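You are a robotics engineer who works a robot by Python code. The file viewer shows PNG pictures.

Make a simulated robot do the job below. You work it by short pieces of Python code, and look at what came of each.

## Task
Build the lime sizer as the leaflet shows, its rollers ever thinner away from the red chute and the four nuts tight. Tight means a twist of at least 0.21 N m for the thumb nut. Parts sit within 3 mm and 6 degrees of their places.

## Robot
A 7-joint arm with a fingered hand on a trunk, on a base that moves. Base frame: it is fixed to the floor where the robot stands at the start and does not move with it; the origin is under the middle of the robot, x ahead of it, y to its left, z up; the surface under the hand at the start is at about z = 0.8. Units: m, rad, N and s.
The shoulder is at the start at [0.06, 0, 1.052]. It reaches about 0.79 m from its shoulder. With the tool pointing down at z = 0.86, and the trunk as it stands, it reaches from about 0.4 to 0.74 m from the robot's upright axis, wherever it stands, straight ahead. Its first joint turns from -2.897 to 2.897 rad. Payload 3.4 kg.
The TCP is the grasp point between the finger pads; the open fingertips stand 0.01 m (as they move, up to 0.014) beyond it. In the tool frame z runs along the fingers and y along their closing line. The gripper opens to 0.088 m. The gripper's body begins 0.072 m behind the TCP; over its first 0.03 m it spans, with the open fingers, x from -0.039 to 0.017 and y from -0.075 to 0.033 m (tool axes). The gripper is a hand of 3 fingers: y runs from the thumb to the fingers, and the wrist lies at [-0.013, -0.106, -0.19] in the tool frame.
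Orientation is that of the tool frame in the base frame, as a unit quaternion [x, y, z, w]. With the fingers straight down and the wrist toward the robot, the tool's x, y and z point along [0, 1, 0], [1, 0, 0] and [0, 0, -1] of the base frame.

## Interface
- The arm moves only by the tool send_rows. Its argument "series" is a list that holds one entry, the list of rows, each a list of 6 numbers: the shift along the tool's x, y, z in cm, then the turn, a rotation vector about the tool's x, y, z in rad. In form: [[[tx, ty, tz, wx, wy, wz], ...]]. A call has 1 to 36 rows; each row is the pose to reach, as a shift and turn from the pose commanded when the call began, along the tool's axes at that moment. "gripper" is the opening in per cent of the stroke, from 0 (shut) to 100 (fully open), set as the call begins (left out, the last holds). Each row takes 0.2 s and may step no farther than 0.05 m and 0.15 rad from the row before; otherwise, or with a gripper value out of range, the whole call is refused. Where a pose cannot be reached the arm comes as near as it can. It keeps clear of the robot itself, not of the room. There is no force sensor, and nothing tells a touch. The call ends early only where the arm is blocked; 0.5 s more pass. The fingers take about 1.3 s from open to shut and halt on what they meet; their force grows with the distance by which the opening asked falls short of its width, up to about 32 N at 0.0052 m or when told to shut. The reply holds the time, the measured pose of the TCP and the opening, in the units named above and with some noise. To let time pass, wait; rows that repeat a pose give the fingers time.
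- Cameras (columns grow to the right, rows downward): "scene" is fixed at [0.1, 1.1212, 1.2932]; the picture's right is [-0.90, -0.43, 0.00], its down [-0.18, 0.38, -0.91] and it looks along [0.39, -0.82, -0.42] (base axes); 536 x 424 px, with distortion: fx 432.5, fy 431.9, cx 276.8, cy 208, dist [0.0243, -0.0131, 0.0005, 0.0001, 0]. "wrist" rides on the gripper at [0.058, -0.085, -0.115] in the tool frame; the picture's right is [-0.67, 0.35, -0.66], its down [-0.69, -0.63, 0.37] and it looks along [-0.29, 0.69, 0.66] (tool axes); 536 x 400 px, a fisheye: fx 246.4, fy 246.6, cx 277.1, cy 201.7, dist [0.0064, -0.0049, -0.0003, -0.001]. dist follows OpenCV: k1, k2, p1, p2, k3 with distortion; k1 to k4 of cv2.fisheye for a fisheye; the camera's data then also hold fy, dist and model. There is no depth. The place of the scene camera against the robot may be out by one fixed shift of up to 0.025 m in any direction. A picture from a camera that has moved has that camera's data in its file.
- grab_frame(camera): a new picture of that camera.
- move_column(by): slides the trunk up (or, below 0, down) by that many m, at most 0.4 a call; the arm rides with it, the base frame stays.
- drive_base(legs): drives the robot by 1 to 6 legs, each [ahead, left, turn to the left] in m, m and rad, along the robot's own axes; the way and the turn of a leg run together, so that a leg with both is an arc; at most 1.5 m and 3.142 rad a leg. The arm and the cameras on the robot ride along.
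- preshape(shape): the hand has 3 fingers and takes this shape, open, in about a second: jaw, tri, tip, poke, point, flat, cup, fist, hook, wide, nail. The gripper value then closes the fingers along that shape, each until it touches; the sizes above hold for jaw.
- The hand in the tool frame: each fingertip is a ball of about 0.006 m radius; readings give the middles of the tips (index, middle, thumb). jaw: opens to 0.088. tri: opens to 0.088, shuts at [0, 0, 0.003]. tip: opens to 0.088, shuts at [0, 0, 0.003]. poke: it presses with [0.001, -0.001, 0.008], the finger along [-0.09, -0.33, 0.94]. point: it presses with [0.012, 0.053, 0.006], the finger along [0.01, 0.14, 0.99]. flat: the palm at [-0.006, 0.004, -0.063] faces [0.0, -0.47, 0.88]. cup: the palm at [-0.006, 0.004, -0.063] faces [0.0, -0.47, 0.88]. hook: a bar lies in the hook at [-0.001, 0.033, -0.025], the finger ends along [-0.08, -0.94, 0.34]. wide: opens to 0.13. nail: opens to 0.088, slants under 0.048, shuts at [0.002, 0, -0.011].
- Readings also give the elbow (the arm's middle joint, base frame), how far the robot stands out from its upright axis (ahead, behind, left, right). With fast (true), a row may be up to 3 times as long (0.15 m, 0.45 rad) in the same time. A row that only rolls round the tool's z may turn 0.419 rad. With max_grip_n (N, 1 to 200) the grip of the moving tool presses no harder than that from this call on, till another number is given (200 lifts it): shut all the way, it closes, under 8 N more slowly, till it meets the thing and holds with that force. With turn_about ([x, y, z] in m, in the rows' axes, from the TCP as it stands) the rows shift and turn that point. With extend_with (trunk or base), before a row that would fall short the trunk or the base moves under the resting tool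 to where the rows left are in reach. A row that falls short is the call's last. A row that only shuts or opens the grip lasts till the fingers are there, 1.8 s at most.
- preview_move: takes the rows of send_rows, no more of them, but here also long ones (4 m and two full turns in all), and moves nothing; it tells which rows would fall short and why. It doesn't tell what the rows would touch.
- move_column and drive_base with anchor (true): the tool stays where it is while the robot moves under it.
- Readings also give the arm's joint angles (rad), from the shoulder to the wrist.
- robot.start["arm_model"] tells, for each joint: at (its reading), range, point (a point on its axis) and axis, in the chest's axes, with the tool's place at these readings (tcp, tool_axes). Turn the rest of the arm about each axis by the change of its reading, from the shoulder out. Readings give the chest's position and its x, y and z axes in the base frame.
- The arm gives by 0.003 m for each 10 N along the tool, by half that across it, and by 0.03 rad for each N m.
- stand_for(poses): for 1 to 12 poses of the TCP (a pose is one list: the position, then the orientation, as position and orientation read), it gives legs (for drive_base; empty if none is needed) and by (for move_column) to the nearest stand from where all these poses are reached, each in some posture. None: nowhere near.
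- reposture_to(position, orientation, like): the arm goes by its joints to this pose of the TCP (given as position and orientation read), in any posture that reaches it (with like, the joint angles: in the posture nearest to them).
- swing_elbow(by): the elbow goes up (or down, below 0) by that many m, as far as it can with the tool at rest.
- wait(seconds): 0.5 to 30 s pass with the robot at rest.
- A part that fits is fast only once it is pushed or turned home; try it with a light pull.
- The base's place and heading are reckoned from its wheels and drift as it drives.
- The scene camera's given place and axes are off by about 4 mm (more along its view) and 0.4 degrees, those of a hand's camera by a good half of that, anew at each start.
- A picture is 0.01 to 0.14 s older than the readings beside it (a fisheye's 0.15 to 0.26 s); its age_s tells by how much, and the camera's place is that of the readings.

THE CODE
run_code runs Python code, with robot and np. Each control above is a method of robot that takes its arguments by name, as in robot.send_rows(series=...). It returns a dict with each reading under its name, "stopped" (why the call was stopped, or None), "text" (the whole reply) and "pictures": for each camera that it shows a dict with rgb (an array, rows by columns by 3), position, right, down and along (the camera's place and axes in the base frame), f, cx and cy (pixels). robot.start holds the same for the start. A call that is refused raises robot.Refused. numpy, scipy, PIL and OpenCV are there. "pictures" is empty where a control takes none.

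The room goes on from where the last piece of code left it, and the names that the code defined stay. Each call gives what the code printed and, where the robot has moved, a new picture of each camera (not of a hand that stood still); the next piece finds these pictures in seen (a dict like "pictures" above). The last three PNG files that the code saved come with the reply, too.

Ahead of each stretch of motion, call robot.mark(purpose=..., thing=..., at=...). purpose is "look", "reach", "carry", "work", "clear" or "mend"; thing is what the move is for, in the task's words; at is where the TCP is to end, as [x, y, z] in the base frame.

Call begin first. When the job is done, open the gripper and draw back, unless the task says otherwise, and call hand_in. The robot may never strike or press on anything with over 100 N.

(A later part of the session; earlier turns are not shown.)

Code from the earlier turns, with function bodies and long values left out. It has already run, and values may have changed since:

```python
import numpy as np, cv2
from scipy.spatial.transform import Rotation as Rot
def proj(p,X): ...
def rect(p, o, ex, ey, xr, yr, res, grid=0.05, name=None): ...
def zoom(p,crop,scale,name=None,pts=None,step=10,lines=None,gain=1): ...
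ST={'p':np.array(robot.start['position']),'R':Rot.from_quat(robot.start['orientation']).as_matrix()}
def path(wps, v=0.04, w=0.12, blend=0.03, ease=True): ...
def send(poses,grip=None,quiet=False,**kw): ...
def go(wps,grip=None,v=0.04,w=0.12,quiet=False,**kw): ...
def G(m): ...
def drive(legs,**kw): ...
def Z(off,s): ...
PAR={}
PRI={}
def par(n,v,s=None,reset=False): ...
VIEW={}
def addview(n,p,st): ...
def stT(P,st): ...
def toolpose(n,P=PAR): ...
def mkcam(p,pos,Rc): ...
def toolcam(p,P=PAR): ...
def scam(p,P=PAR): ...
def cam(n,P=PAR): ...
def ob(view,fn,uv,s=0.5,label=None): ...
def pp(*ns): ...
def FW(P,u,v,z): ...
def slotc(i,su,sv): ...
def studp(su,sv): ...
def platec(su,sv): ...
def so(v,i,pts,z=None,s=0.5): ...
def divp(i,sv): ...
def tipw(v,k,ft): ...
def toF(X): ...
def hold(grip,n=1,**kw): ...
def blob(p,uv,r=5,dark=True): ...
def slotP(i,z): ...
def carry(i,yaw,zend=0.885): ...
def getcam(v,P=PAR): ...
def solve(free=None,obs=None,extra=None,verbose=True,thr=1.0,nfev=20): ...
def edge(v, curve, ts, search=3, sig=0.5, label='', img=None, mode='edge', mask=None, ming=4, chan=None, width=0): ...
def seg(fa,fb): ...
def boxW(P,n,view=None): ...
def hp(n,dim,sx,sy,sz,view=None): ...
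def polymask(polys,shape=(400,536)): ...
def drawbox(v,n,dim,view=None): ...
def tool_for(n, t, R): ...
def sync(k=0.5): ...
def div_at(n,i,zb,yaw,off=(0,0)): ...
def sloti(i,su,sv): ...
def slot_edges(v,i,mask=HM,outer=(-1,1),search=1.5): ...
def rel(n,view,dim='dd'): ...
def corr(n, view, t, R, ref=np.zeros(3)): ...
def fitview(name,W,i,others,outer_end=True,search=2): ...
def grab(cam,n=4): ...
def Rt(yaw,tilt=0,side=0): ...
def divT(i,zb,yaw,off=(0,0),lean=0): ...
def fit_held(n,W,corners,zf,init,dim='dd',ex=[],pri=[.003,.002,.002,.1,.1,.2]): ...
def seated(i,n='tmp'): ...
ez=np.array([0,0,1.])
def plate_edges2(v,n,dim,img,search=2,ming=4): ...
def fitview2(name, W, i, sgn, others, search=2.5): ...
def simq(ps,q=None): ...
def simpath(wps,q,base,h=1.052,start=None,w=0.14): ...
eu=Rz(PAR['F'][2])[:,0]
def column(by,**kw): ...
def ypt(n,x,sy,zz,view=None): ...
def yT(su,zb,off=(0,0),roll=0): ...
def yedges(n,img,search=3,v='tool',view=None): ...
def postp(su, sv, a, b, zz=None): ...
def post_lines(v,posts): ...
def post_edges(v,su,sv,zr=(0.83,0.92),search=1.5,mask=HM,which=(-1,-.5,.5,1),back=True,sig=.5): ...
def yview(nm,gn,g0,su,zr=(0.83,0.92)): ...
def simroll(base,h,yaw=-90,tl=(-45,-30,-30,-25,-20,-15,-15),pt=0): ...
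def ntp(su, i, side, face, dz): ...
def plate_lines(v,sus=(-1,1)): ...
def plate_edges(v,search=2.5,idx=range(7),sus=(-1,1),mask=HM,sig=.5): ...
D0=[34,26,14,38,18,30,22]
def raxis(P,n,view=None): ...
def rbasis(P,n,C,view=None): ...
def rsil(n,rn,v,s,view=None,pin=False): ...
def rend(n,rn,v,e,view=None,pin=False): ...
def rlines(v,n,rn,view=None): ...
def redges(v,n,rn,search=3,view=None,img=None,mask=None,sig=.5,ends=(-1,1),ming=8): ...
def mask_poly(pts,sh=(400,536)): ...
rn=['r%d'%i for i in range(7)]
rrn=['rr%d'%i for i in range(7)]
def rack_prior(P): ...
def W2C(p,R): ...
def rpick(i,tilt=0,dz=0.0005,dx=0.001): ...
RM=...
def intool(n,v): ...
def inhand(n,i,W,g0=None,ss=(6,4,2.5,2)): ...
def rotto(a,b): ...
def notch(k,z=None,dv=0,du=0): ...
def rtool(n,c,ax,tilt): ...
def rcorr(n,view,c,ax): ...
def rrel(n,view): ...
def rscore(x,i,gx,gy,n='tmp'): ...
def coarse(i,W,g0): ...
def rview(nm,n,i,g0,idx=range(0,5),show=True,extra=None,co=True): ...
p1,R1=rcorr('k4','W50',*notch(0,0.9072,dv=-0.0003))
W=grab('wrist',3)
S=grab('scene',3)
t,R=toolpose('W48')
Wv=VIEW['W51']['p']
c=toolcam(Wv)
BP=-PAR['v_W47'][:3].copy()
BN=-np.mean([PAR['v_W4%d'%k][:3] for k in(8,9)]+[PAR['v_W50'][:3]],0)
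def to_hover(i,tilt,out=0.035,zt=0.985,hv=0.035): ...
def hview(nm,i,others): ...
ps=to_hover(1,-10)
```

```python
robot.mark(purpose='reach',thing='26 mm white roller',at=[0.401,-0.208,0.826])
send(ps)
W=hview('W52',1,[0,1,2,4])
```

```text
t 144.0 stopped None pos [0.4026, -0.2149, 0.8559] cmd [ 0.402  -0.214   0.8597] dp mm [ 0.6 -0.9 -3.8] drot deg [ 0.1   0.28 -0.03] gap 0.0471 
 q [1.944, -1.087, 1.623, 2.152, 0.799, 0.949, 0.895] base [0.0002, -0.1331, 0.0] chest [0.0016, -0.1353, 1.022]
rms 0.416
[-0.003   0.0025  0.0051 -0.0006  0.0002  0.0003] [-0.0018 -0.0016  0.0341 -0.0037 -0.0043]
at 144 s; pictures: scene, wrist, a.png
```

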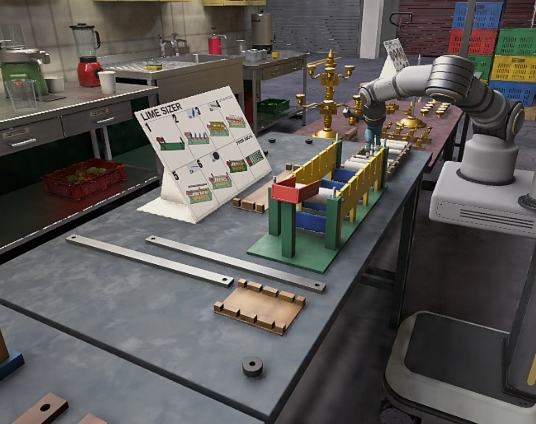

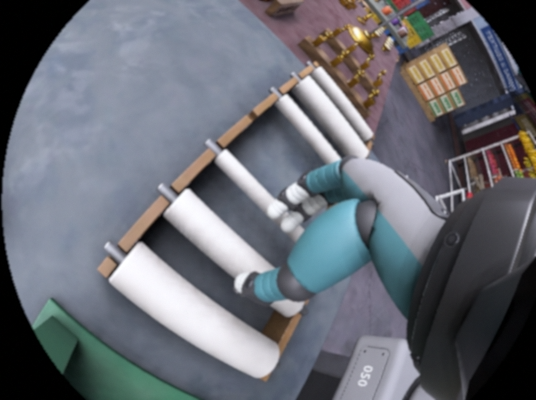

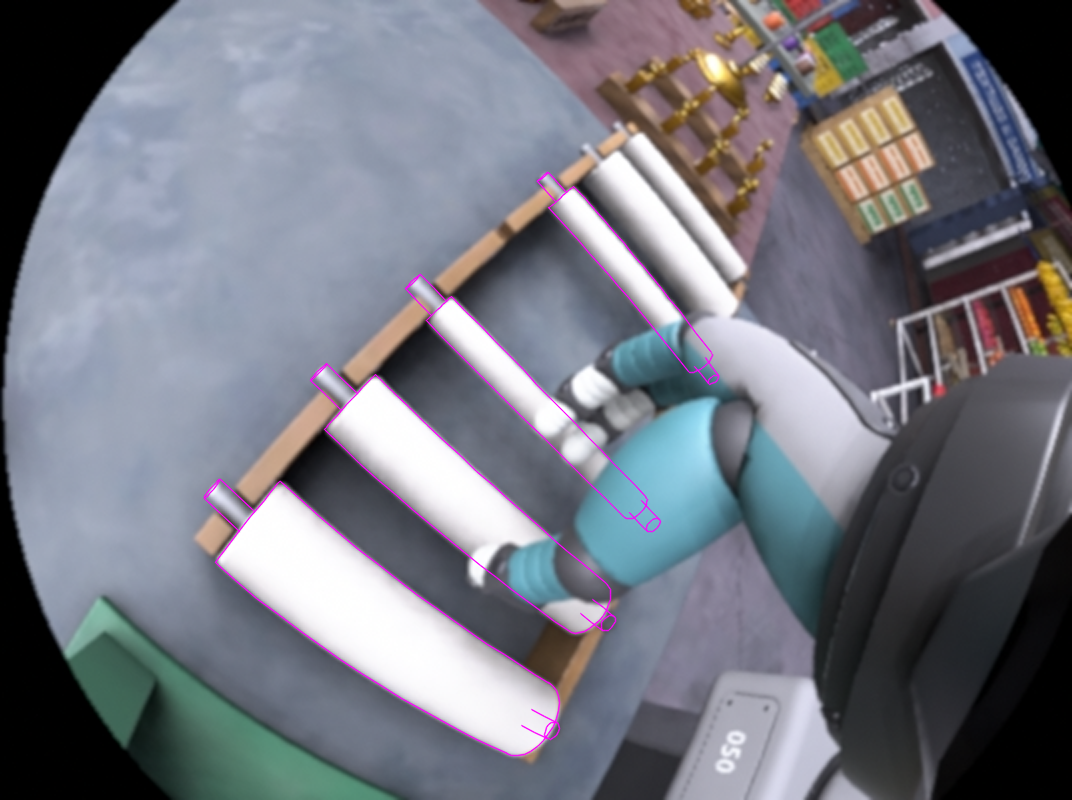

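```python
def descend(i,nm,op=0.010,want=(-0.001,0.0,0.001)):
    x=intool(rn[i],nm)[:3]-np.array(want);R=ST['R'];p=ST['p']+R@x
    ps=path([(p-0.012*R[:,2],R,0.014),(p,R,0.007)]);send(ps,G(D0[i]/1000+op))
descend(1,'W52')
hold(G(0.026-0.004));print(ST['r']['fingertips'])
robot.mark(purpose='carry',thing='26 mm white roller',at=[0.41,0.124,0.89])
p,R=ST['p'],ST['R']
go([(p-0.015*R[:,2],R,0.008),(p-0.045*R[:,2],R,0.02)]);print(ST['r']['fingertips'])
W=grab('wrist',3);inhand('k5',1,W,coarse(1,W,[0,0,0.001,0,0]),ss=(3,2.5,2))
zoom(W,(130,110,370,340),4,'a.png',step=0,lines=rlines('tool','k5','rr1'))
```

```text
t 145.4 stopped None pos [0.4014, -0.2062, 0.8272] cmd [ 0.4014 -0.2067  0.8273] dp mm [ 0.   0.5 -0.1] drot deg [ 0.1   0.17 -0.04] gap 0.0361 
 q [1.95, -1.133, 1.705, 2.164, 0.874, 0.904, 0.911] base [0.0002, -0.1331, 0.0] chest [0.0015, -0.1352, 1.0224]
t 146.8 stopped None pos [0.4013, -0.2063, 0.8271] cmd [ 0.4014 -0.2067  0.8273] dp mm [-0.1  0.4 -0.2] drot deg [ 0.1   0.28 -0.03] gap 0.0213 
 q [1.95, -1.133, 1.705, 2.164, 0.874, 0.904, 0.911] base [0.0002, -0.1331, 0.0] chest [0.0016, -0.1353, 1.0224]
[[0.0049, 0.0173, 0.0031], [-0.0087, 0.0169, 0.0033], [0.0018, -0.0157, 0.0017]]
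t 148.4 stopped None pos [0.4001, -0.2139, 0.8728] cmd [ 0.4011 -0.2145  0.8716] dp mm [-1.   0.6  1.2] drot deg [ 0.1   0.28 -0.03] gap 0.0224 
 q [1.92, -1.084, 1.569, 2.152, 0.78, 0.99, 0.887] base [0.0002, -0.1331, 0.0] chest [0.0016, -0.1353, 1.0224]
[[0.0049, 0.0173, 0.0031], [-0.0089, 0.0169, 0.0034], [0.0001, -0.0176, 0.0028]]
rms 0.223
k5 [-1.9  0.2  1.6] [ 0.9  -0.04] sd [0.2 0.5 0.6] [0.47 0.62]
at 148 s; pictures: scene, wrist, a.png
```

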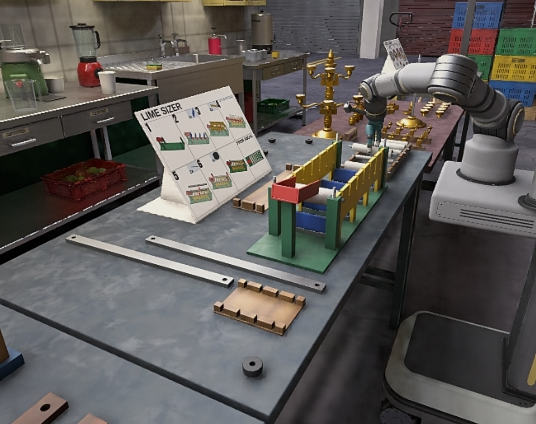

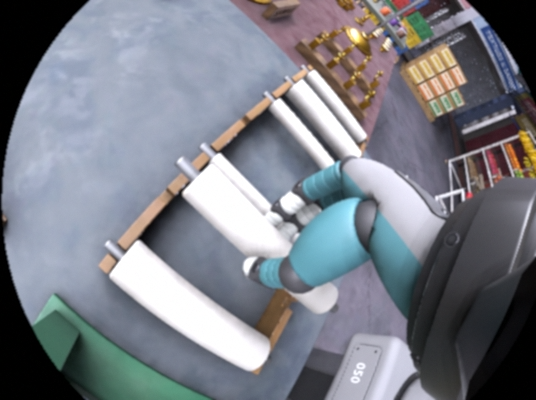

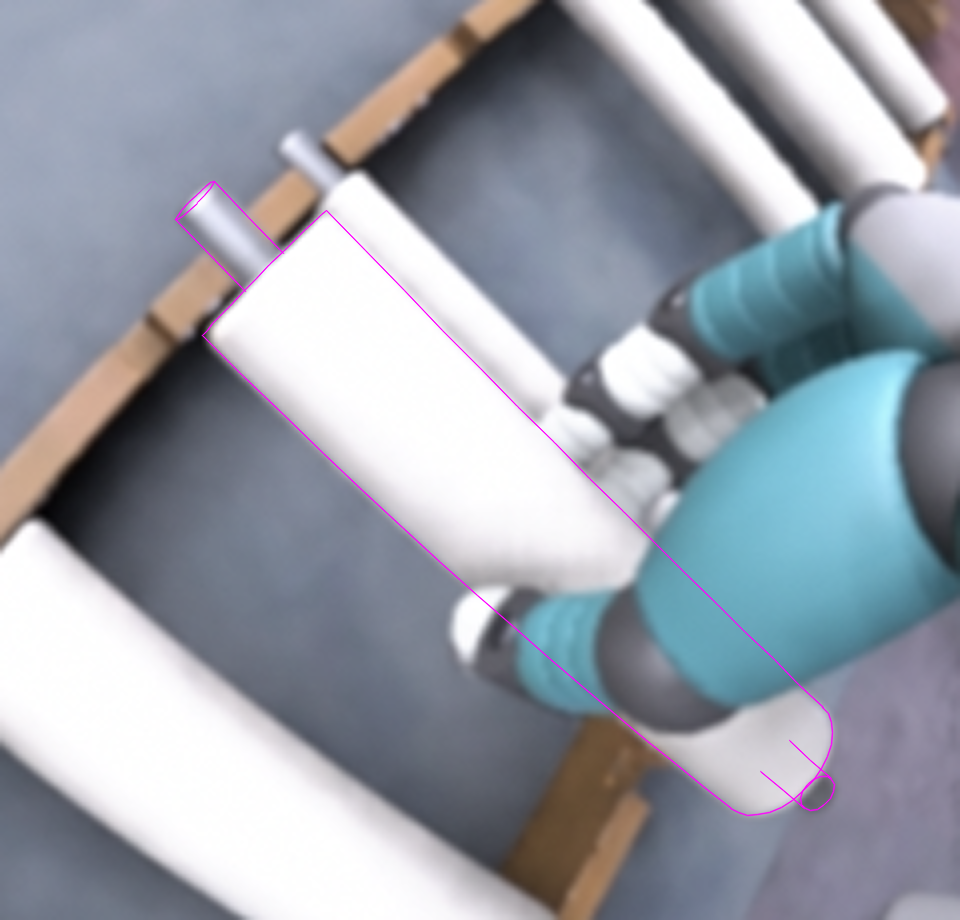

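```python
def carry(n,i,k,tilt,zt=0.982):
    r=D0[i]/2000;c,ax=notch(k,0.9268+r+0.006);pH,RH=rtool(n,c,ax,tilt);pH=pH+BN;p0=ST['p']
    yy=max(p0[1]+0.02,-0.17) if p0[1]<-0.2 else p0[1]+0.02
    wps=[((p0[0]+0.001,min(p0[1]+0.03,-0.15),0.94),ST['R']),((0.403,-0.125,zt),ST['R'] if abs(tilt)>25 else RH)] if p0[1]>-0.25 else [((p0[0]+0.002,p0[1]+0.05,0.93),ST['R']),((0.402,-0.14,zt),RH)]
    if pH[1]>0.03:wps.append(((pH[0],pH[1]-0.04,zt),RH))
    else:wps.append(((pH[0],max(pH[1]-0.01,-0.052),zt),RH))
    wps+=[(pH+[0,0,0.008],RH,0.025),(pH,RH,0.008)]
    ps=path(wps,v=0.045);ps.append(ps[-1]);simq(ps);return ps
ps=carry('k5',1,3,-18);print(np.round([p for p,_ in ps],3));send(ps)
W=rview('W53','k6',1,PAR['k5'],idx=range(1,7))
```

```text
sim: q end [ 1.56 -1.21  1.5   1.47  0.89  1.69  1.63] max err 0.0 elbow end [0.094 0.108 1.116] min elbow z 1.116 max step 0.13
[[ 0.401 -0.205  0.892]
 [ 0.402 -0.188  0.932]
 [ 0.403 -0.155  0.961]
 [ 0.403 -0.118  0.982]
 [ 0.405 -0.073  0.982]
 [ 0.407 -0.028  0.982]
 [ 0.409  0.015  0.982]
 [ 0.411  0.06   0.982]
 [ 0.412  0.092  0.976]
 [ 0.412  0.113  0.961]
 [ 0.412  0.123  0.951]
 [ 0.412  0.123  0.947]
 [ 0.412  0.123  0.947]]
t 151.2 stopped None pos [0.4137, 0.1221, 0.9482] cmd [0.4117 0.1226 0.9467] dp mm [ 2.  -0.5  1.5] drot deg [-0.16  0.23  0.  ] gap 0.0205 
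 q [1.576, -1.164, 1.545, 1.454, 0.836, 1.676, 1.648] base [0.0002, -0.1331, 0.0] chest [0.0014, -0.1348, 1.0224]
rms 0.223
k6 [-2.  -1.3  1.6] [ 0.88 -2.08] sd [0.2 0.5 0.6] [0.44 0.58]
rms 0.529
   edge W53 bot-1 1 1 1.71 0.0
[ 0.0007  0.0014  0.0002 -0.0003  0.0016 -0.0003] [0.0001 0.0002 0.0002 0.0021 0.0023 0.0006]
[[-0.0682  0.0007  0.9458]
 [ 0.0717  0.0001  0.9495]] [[0.0048, 0.0167, 0.0052], [-0.0101, 0.0156, 0.0031], [0.0, -0.0192, 0.0033]]
at 151 s; pictures: scene, wrist, a.png, b.png
```

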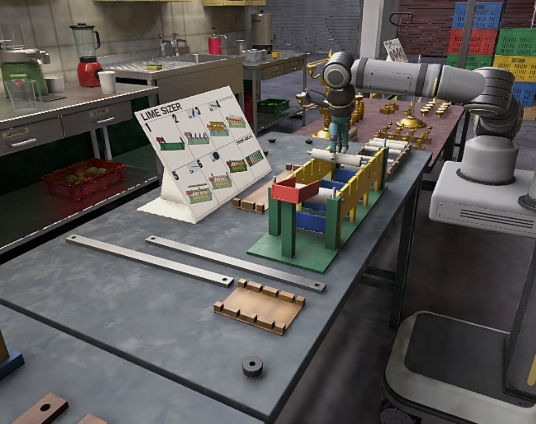

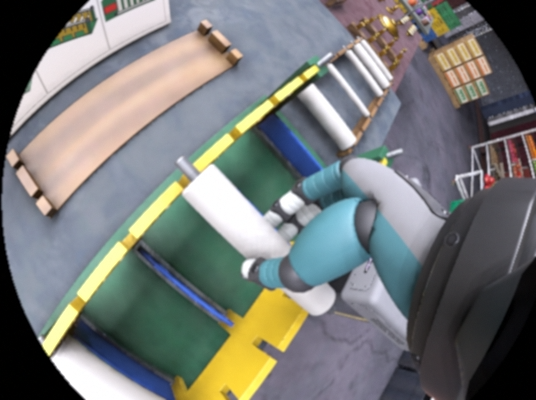

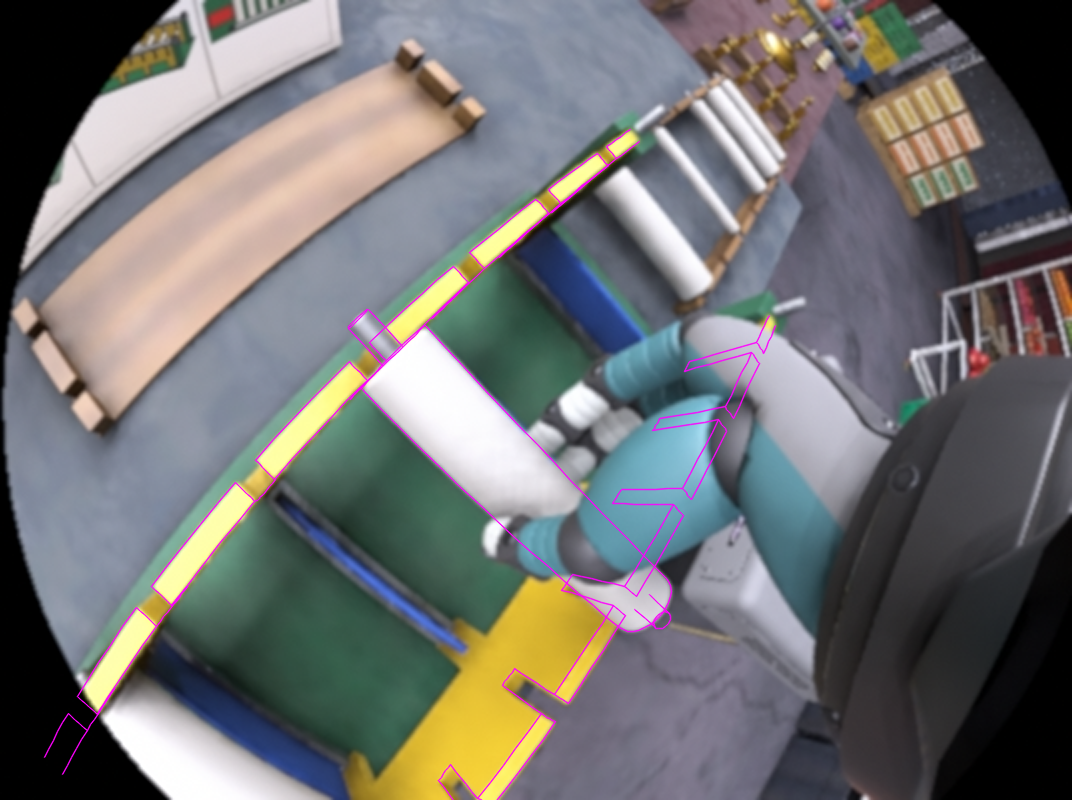

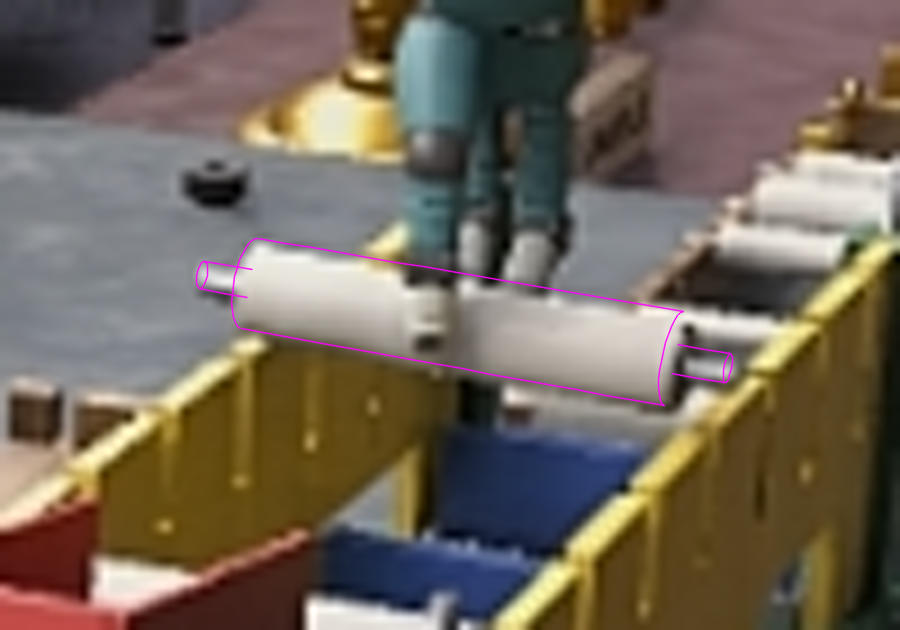

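```python
def enter(n,view,k,i,z2=0.9195):
    r=D0[i]/2000
    p1,R1=rcorr(n,view,*notch(k,0.9268+r+0.002));p2,R2=rcorr(n,view,*notch(k,z2))
    ps=path([(p1,R1,0.005),(p2,R2,0.006)],w=0.04);send(ps)
enter('k6','W53',3,1)
W=rview('W54','k7',1,PAR['k6'],idx=range(1,7),co=False)
```

```text
t 152.8 stopped None pos [0.4111, 0.1207, 0.9184] cmd [0.41   0.1218 0.9185] dp mm [ 1.1 -1.1 -0.1] drot deg [-0.09  0.26 -0.17] gap 0.0205 
 q [1.574, -1.194, 1.592, 1.496, 0.864, 1.628, 1.634] base [0.0002, -0.1331, 0.0] chest [0.0015, -0.1348, 1.0224]
rms 0.751
k7 [-2.9 -1.9  3.9] [5.67 0.7 ] sd [0.2 0.6 0.8] [0.73 1.1 ]
rms 0.572
   edge W54 bot-1 2 1 1.69 0.0
[ 0.0004  0.0024  0.0016  0.0007  0.0003 -0.0007] [0.     0.0001 0.0002 0.002  0.0021 0.0005]
[[-0.0713  0.0052  0.9217]
 [ 0.0681 -0.0029  0.9124]] [[0.0048, 0.0167, 0.0052], [-0.0101, 0.0156, 0.0031], [0.0, -0.0192, 0.0033]]
at 153 s; pictures: scene, wrist, a.png, b.png
```

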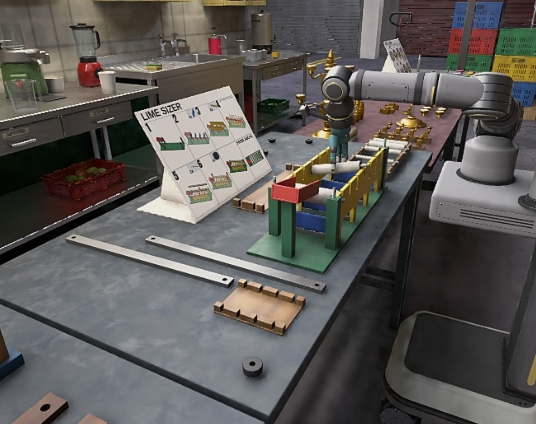

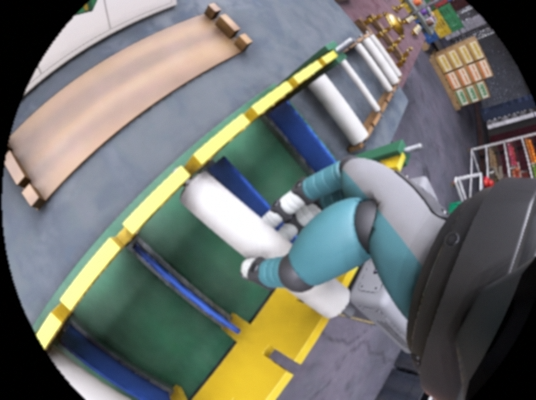

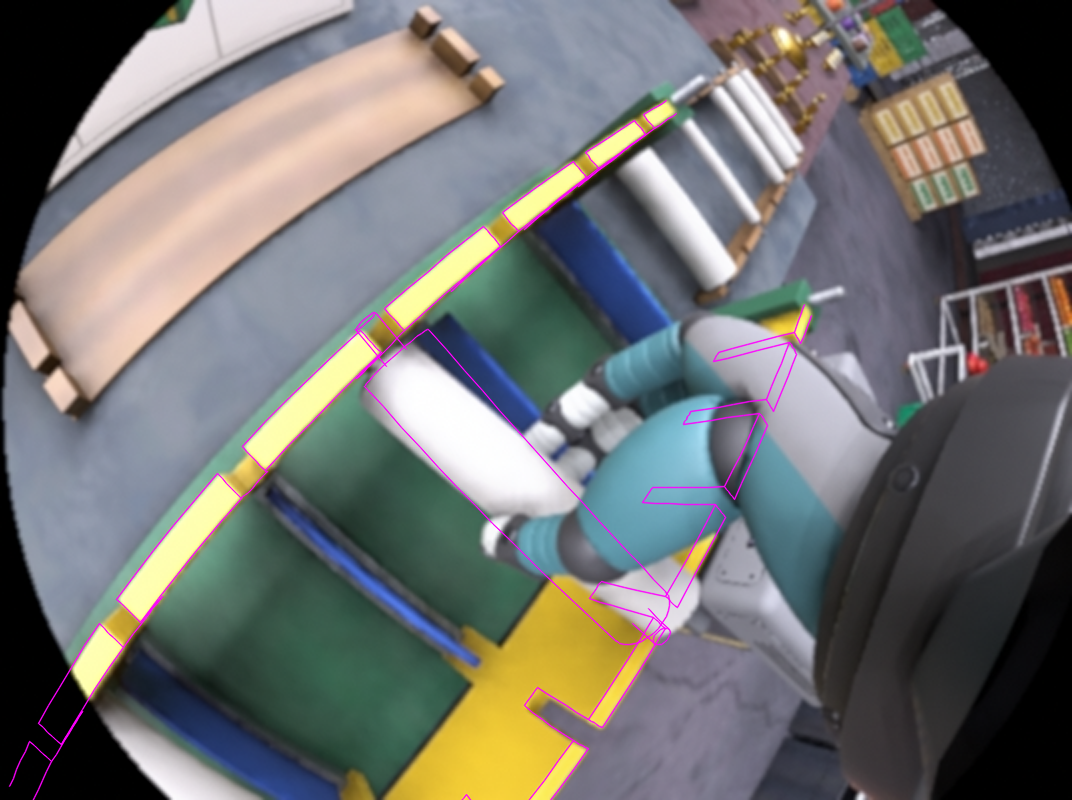

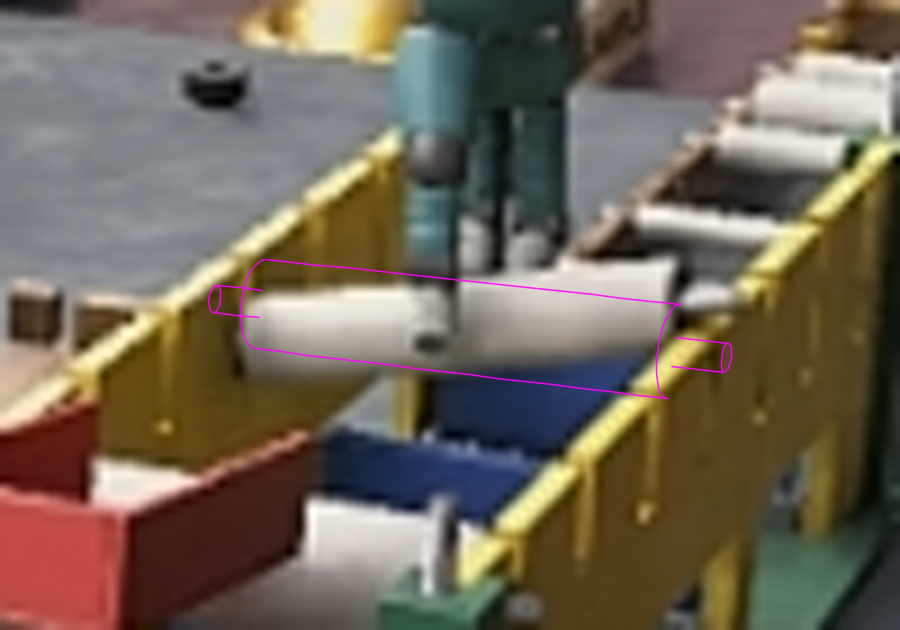

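```python
g=coarse(1,W,[-0.002,-0.001,0.002,-0.03,0.22]);print(g)
inhand('k7',1,W,g,ss=(3,2.5,2));print(rrel('k7','W54'))
S=VIEW['SW54']['p']
zoom(W,(150,130,380,350),4,'a.png',step=0,lines=rlines('tool','k7','rr1')+plate_lines('W54'))
zoom(S,(305,155,385,200),12,'b.png',step=0,lines=rlines('SW54','k7','rr1','W54')+plate_lines('SW54',(-1,)))
zoom(S,(345,158,375,185),32,'c.png',step=5)
```

```text
[-0.002   0.0004  0.0036  0.1666  0.3077]
rms 0.516
   edge tool pin 2 -0.94 0.2
k7 [-3.1 -0.8  1.4] [ 5.21 12.27] sd [0.3 0.4 0.6] [0.76 1.02]
[[-0.0693 -0.0015  0.9368]
 [ 0.0661  0.0001  0.9013]]
at 153 s; pictures: a.png, b.png, c.png
```

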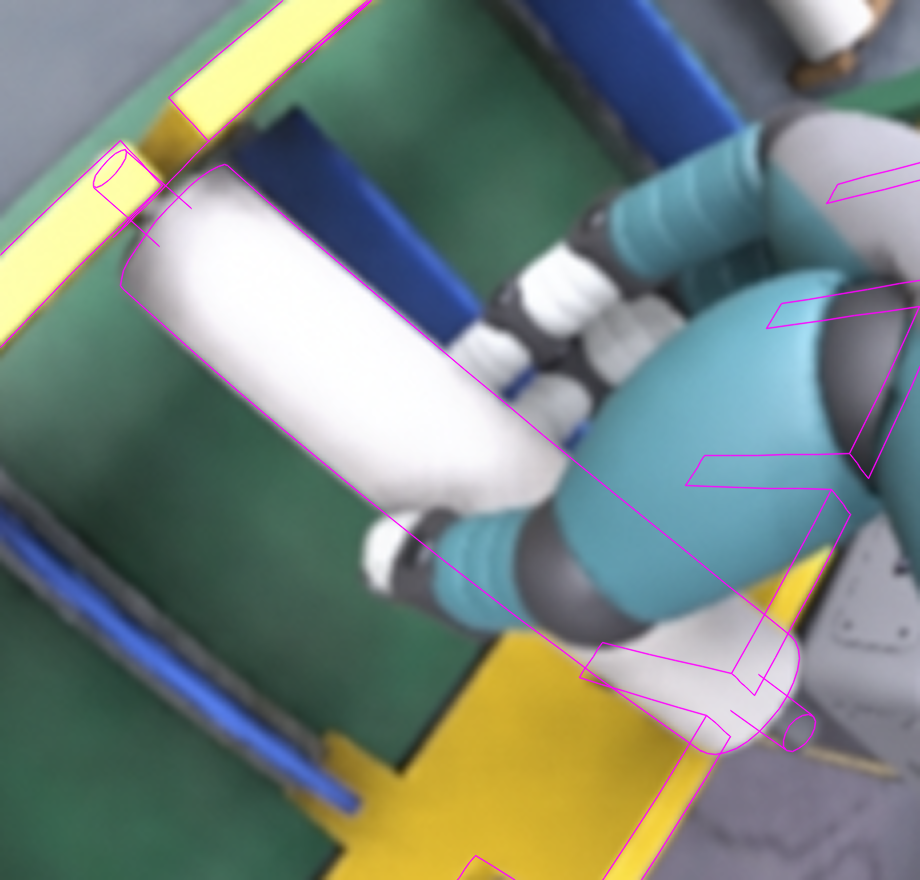

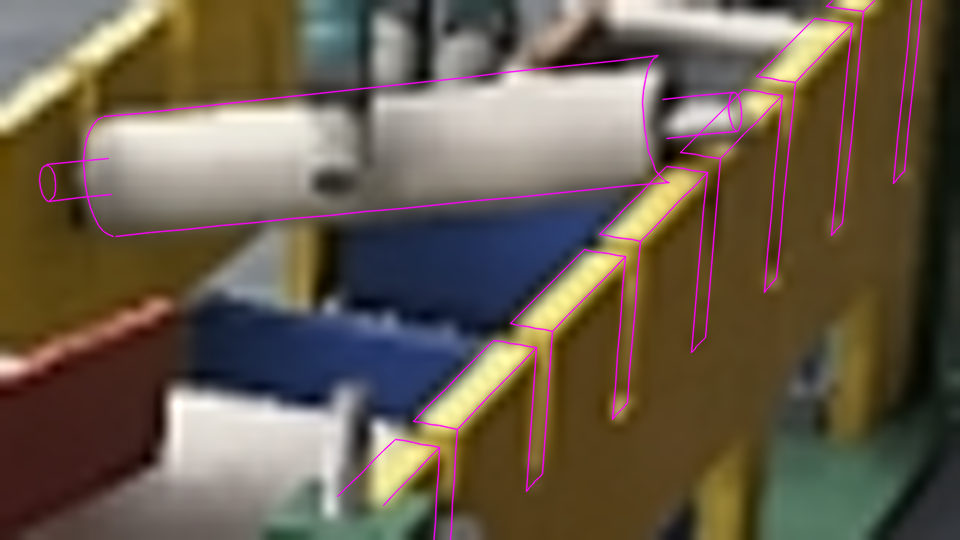

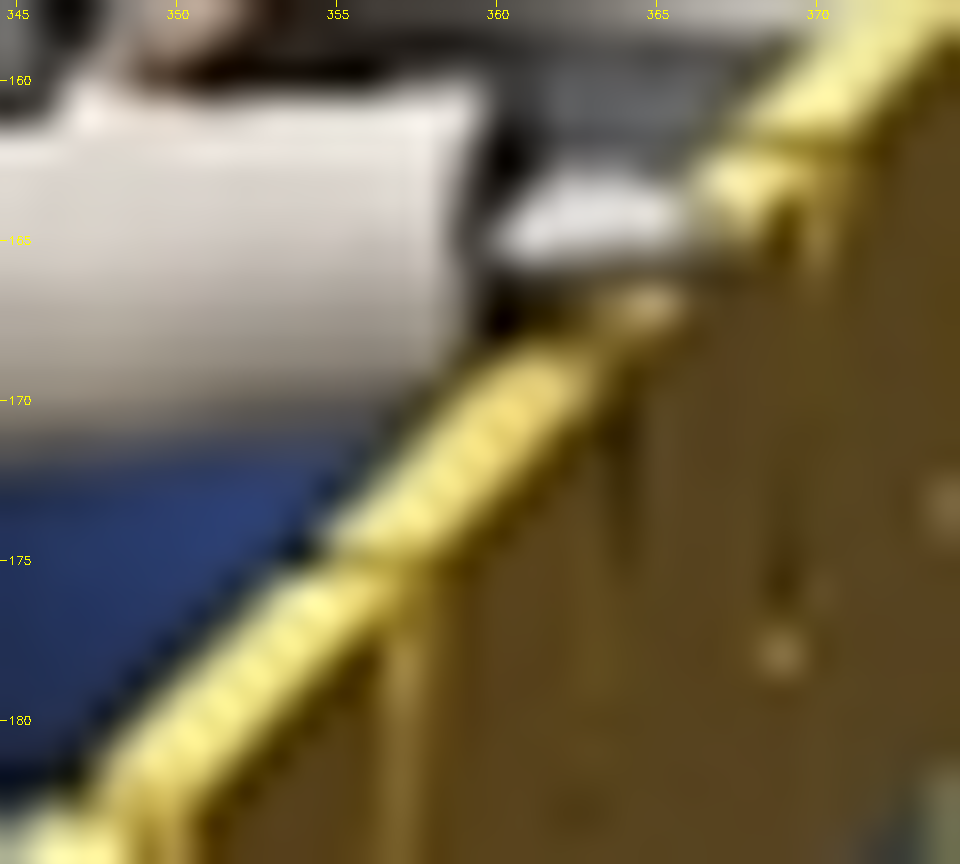

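```python
robot.mark(purpose='mend',thing='26 mm white roller',at=[0.41,0.123,0.917])
p2,R2=rcorr('k7','W54',*notch(3,0.917,du=0.0008))
p1=ST['p']+eu*0.0024
ps=path([(p1,ST['R'],0.003),(p2,R2,0.004)],w=0.06,ease=False);simq(ps);send(ps)
W=rview('W55','k8',1,PAR['k7'],idx=range(1,7),co=True)
```

```text
sim: q end [ 1.36 -1.27  1.5   1.71  0.9   1.4   1.7 ] max err 0.0 elbow end [0.043 0.114 1.103] min elbow z 1.103 max step 0.05
t 154.3 stopped None pos [0.4123, 0.1223, 0.9158] cmd [0.412  0.1219 0.9172] dp mm [ 0.3  0.4 -1.4] drot deg [-0.18  0.17  0.2 ] gap 0.0203 
 q [1.36, -1.208, 1.541, 1.709, 0.845, 1.36, 1.728] base [0.0002, -0.1331, 0.0] chest [0.0019, -0.1344, 1.0222]
rms 0.21
k8 [-2.5 -1.   1.4] [4.4  8.98] sd [0.2 0.4 0.6] [0.66 0.89]
rms 0.547
   edge W55 bot-1 2 1 1.82 0.0
   edge W55 lip-1 3 -1 1 -1.83 0.0
   edge W55 lip1 4 1 1 -1.71 0.0
[ 0.0006  0.001  -0.0005  0.0045  0.005   0.0021] [0.0001 0.0001 0.0001 0.0018 0.0024 0.0006]
[[-0.0691 -0.0011  0.9111]
 [ 0.0707  0.0001  0.919 ]] [[0.0048, 0.0167, 0.0052], [-0.0101, 0.0156, 0.0031], [0.0, -0.0192, 0.0033]]
at 154 s; pictures: scene, wrist, a.png, b.png
```

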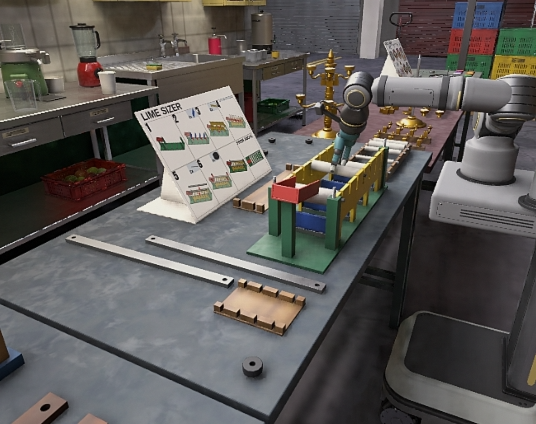

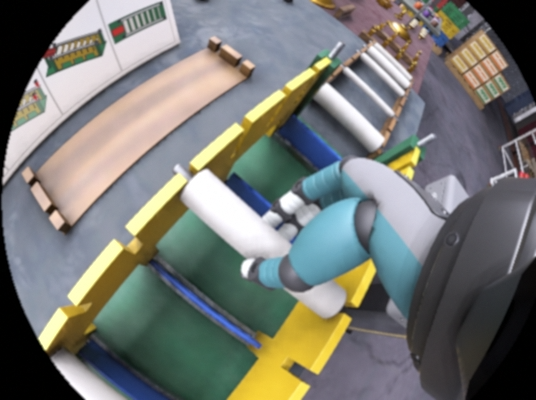

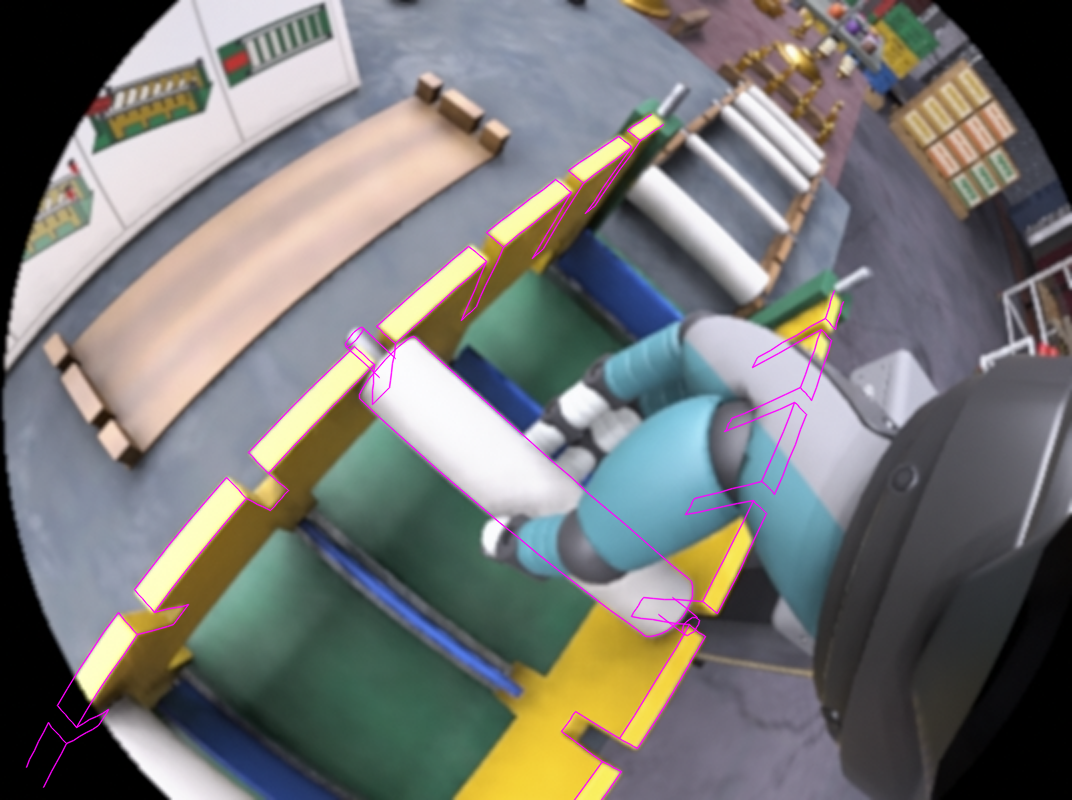

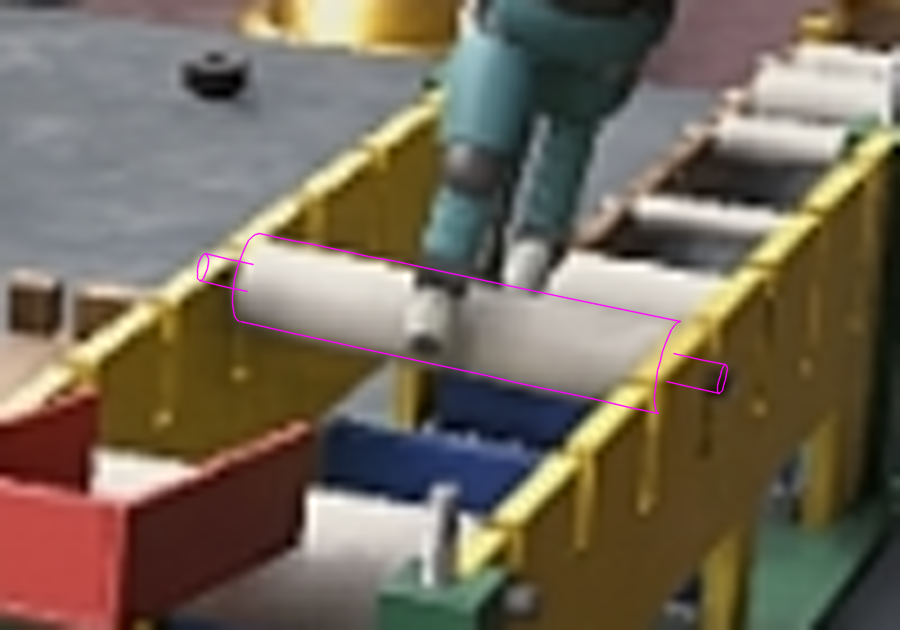

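```python
robot.mark(purpose='carry',thing='26 mm white roller',at=[0.41,0.123,0.892])
def seat(n,view,k,i,du=0.0005,op=0.009):
    c,ax=notch(k,du=du);p1,R1=rcorr(n,view,c+[0,0,0.0005],ax)
    send(path([(p1,R1,0.007)],w=0.03))
    robot.mark(purpose='clear',thing='%d mm white roller'%D0[i],at=list(map(float,ST['p']+[0,0,0.05])))
    hold(G(D0[i]/1000+op))
seat('k8','W55',3,1)
W=grab('wrist',3);addview('W56',W,2);PRI['v_W56']=(np.zeros(6),np.array([.002]*3+[.003]*3))
S=grab('scene',3);zoom(S,(280,150,390,220),9,'b.png',step=0)
def to_hover(i,tilt,out=0.035,zt=0.985,hv=0.035):
    p0,R0=ST['p'].copy(),ST['R'];p,R=rpick(i,tilt);p=p+BP
    a=p0-out*R0[:,2];Rm=Rot.from_rotvec(0.3*Rot.from_matrix(R@R0.T).as_rotvec()).as_matrix()@R0
    b=np.r_[a[0],a[1]-0.012,zt-0.02]
    wps=[(a,R0,0.02),(b,Rm)]
    if b[1]>-0.09:wps.append(((p[0]+0.002,-0.11,zt-0.015),R))
    wps+=[(p-0.09*R[:,2],R),(p-hv*R[:,2],R,0.03)]
    ps=path(wps,v=0.045);ps.append(ps[-1]);return ps
ps=to_hover(0,-22);simq(ps)
for a,b in ps:print(np.round(a,3),np.round(a+b@np.array([0.058,-0.085,-0.107]),3))
```

```text
t 155.7 stopped None pos [0.4113, 0.1224, 0.8952] cmd [0.4118 0.1218 0.8935] dp mm [-0.5  0.6  1.7] drot deg [-0.06 -0.02  0.3 ] gap 0.0203 
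 q [1.405, -1.169, 1.641, 1.691, 0.817, 1.328, 1.749] base [0.0002, -0.1331, 0.0] chest [0.0014, -0.1347, 1.0239]
t 157.0 stopped None pos [0.4113, 0.1225, 0.8953] cmd [0.4118 0.1218 0.8935] dp mm [-0.5  0.7  1.8] drot deg [-0.06 -0.13  0.29] gap 0.0348 
 q [1.405, -1.169, 1.639, 1.691, 0.817, 1.33, 1.749] base [0.0002, -0.1331, 0.0] chest [0.0014, -0.1347, 1.0238]
sim: q end [ 1.95 -0.8   1.72  2.16  0.69  0.92  1.  ] max err 0.0 elbow end [0.163 0.03  1.202] min elbow z 1.127 max step 0.11
[0.41  0.119 0.902] [0.445 0.167 1.038]
[0.407 0.113 0.921] [0.442 0.161 1.057]
[0.406 0.103 0.954] [0.446 0.148 1.089]
[0.406 0.07  0.966] [0.451 0.114 1.1  ]
[0.406 0.027 0.967] [0.454 0.069 1.101]
[ 0.406 -0.016  0.968] [0.458 0.025 1.101]
[ 0.406 -0.058  0.969] [ 0.461 -0.019  1.101]
[ 0.406 -0.101  0.97 ] [ 0.464 -0.064  1.101]
[ 0.405 -0.137  0.949] [ 0.464 -0.1    1.08 ]
[ 0.404 -0.169  0.924] [ 0.463 -0.132  1.055]
[ 0.403 -0.184  0.897] [ 0.462 -0.147  1.028]
[ 0.403 -0.173  0.87 ] [ 0.463 -0.136  1.001]
[ 0.403 -0.167  0.858] [ 0.463 -0.131  0.989]
[ 0.403 -0.167  0.858] [ 0.463 -0.131  0.989]
at 157 s; pictures: scene, wrist, b.png
```

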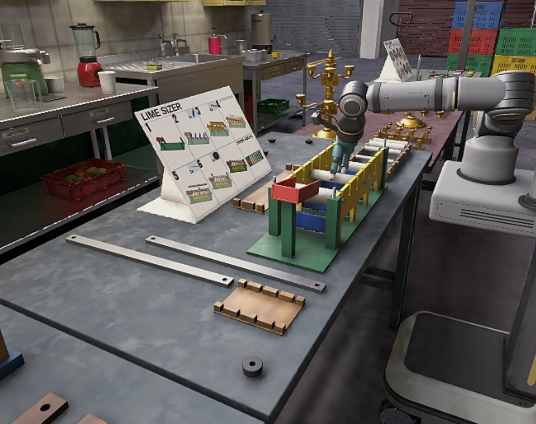

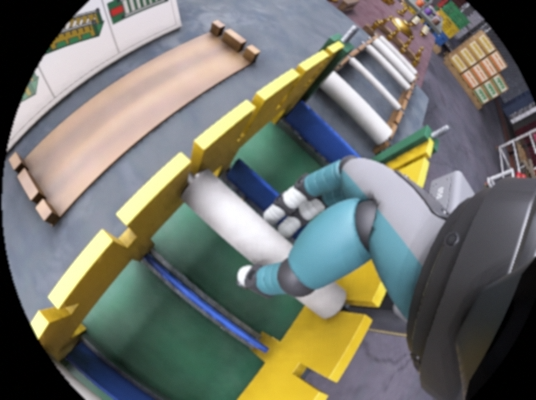

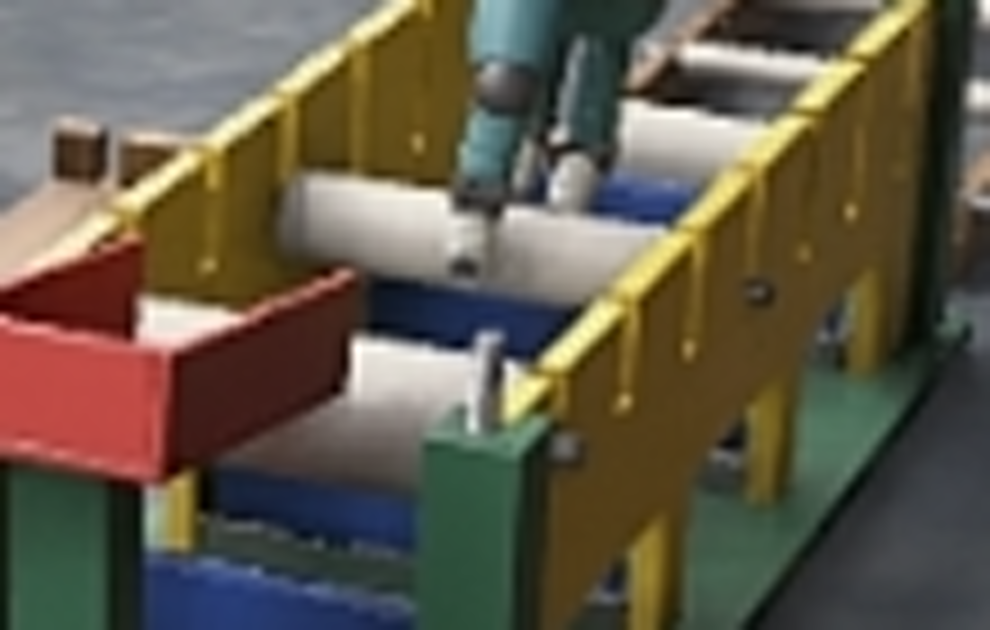

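```python
robot.mark(purpose='reach',thing='34 mm white roller',at=[0.403,-0.155,0.826])
send(ps,G(0.044))
W=hview('W57',0,[0,2,4])
```

```text
t 160.1 stopped None pos [0.4017, -0.1683, 0.8583] cmd [ 0.4035 -0.1675  0.8577] dp mm [-1.8 -0.8  0.6] drot deg [ 0.15  0.26 -0.07] gap 0.0423 
 q [1.946, -0.777, 1.717, 2.154, 0.654, 0.925, 1.021] base [0.0002, -0.1331, 0.0] chest [0.0012, -0.1362, 1.0219]
rms 0.469
[-0.0035  0.0022  0.0035  0.0005 -0.0003  0.0002] [-0.0003 -0.0005  0.0356 -0.0022 -0.0044]
at 160 s; pictures: scene, wrist, a.png
```

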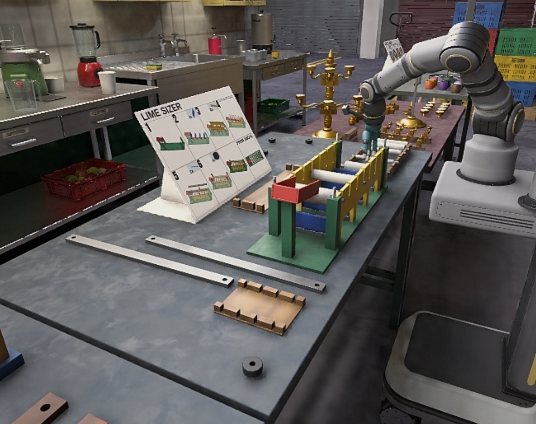

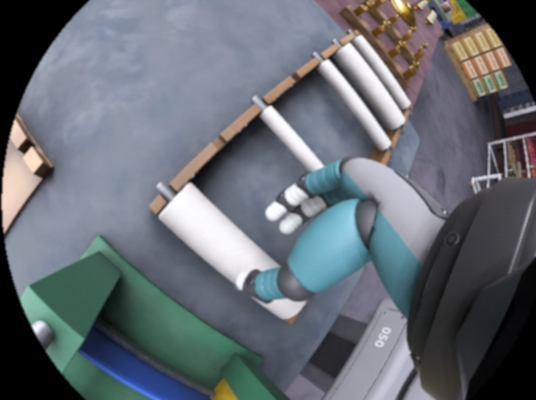

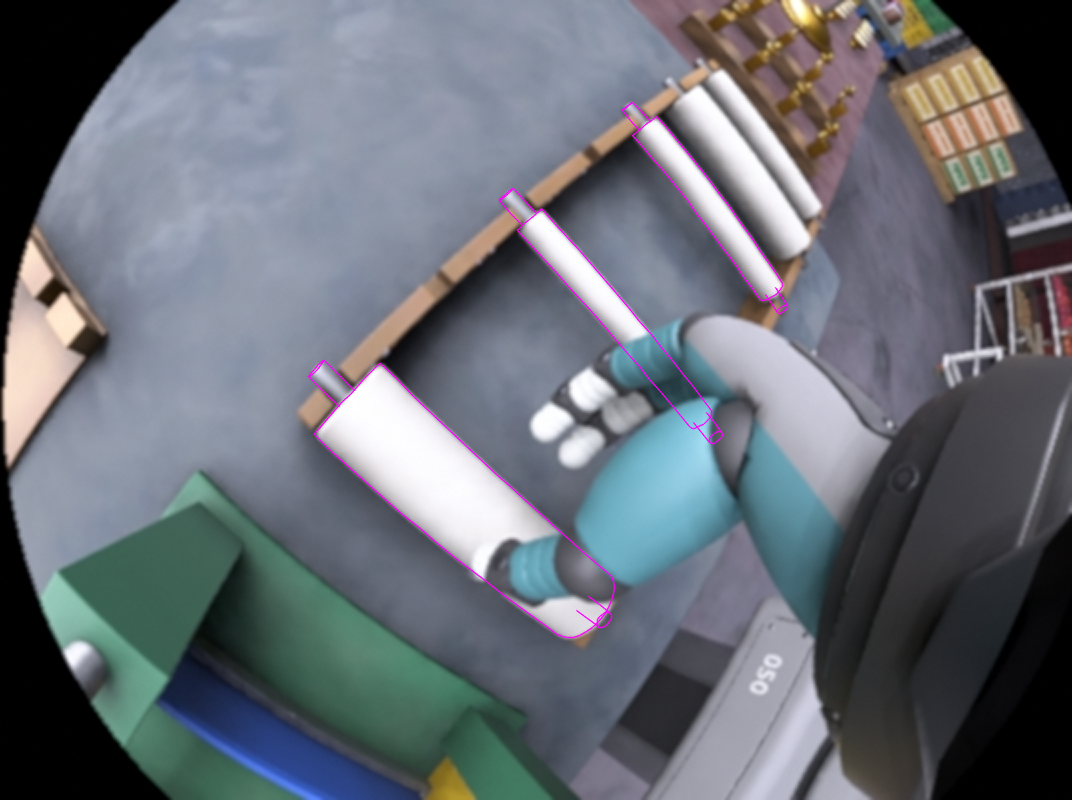

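```python
def griplift(i,n,k,sq=0.0045):
    hold(G(D0[i]/1000-sq),quiet=True)
    robot.mark(purpose='carry',thing='%d mm white roller'%D0[i],at=list(map(float,notch(k)[0])))
    p,R=ST['p'],ST['R']
    go([(p+[0,0,0.015],R,0.008),(p+[0,0,0.045],R,0.02)]);print(ST['r']['fingertips'])
    W=grab('wrist',3);inhand(n,i,W,coarse(i,W,[-0.001,0,0.001,0,0]),ss=(3,2.5,2))
    zoom(W,(130,110,370,340),4,'a.png',step=0,lines=rlines('tool',n,rrn[i]));return W
descend(0,'W57')
W=griplift(0,'k9',1)
```

```text
t 161.6 stopped None pos [0.4028, -0.1542, 0.8276] cmd [ 0.4046 -0.1541  0.8258] dp mm [-1.8 -0.1  1.8] drot deg [ 0.15  0.17 -0.21] gap 0.0423 
 q [1.977, -0.817, 1.826, 2.168, 0.723, 0.857, 1.037] base [0.0002, -0.1331, 0.0] chest [0.0012, -0.1362, 1.0219]
t 164.4 stopped None pos [0.4044, -0.1544, 0.8694] cmd [ 0.4046 -0.1541  0.8708] dp mm [-0.2 -0.3 -1.4] drot deg [ 0.15  0.17 -0.21] gap 0.0295 
 q [1.883, -0.777, 1.679, 2.138, 0.635, 0.969, 1.068] base [0.0002, -0.1331, 0.0] chest [0.0013, -0.1362, 1.0218]
[[0.0042, 0.0206, 0.0036], [-0.01, 0.021, 0.0048], [0.0, -0.0219, 0.0027]]
rms 0.166
k9 [-1.2 -0.   1.1] [ 0.68 -0.65] sd [0.2 0.4 0.5] [0.39 0.47]
at 164 s; pictures: scene, wrist, a.png
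```

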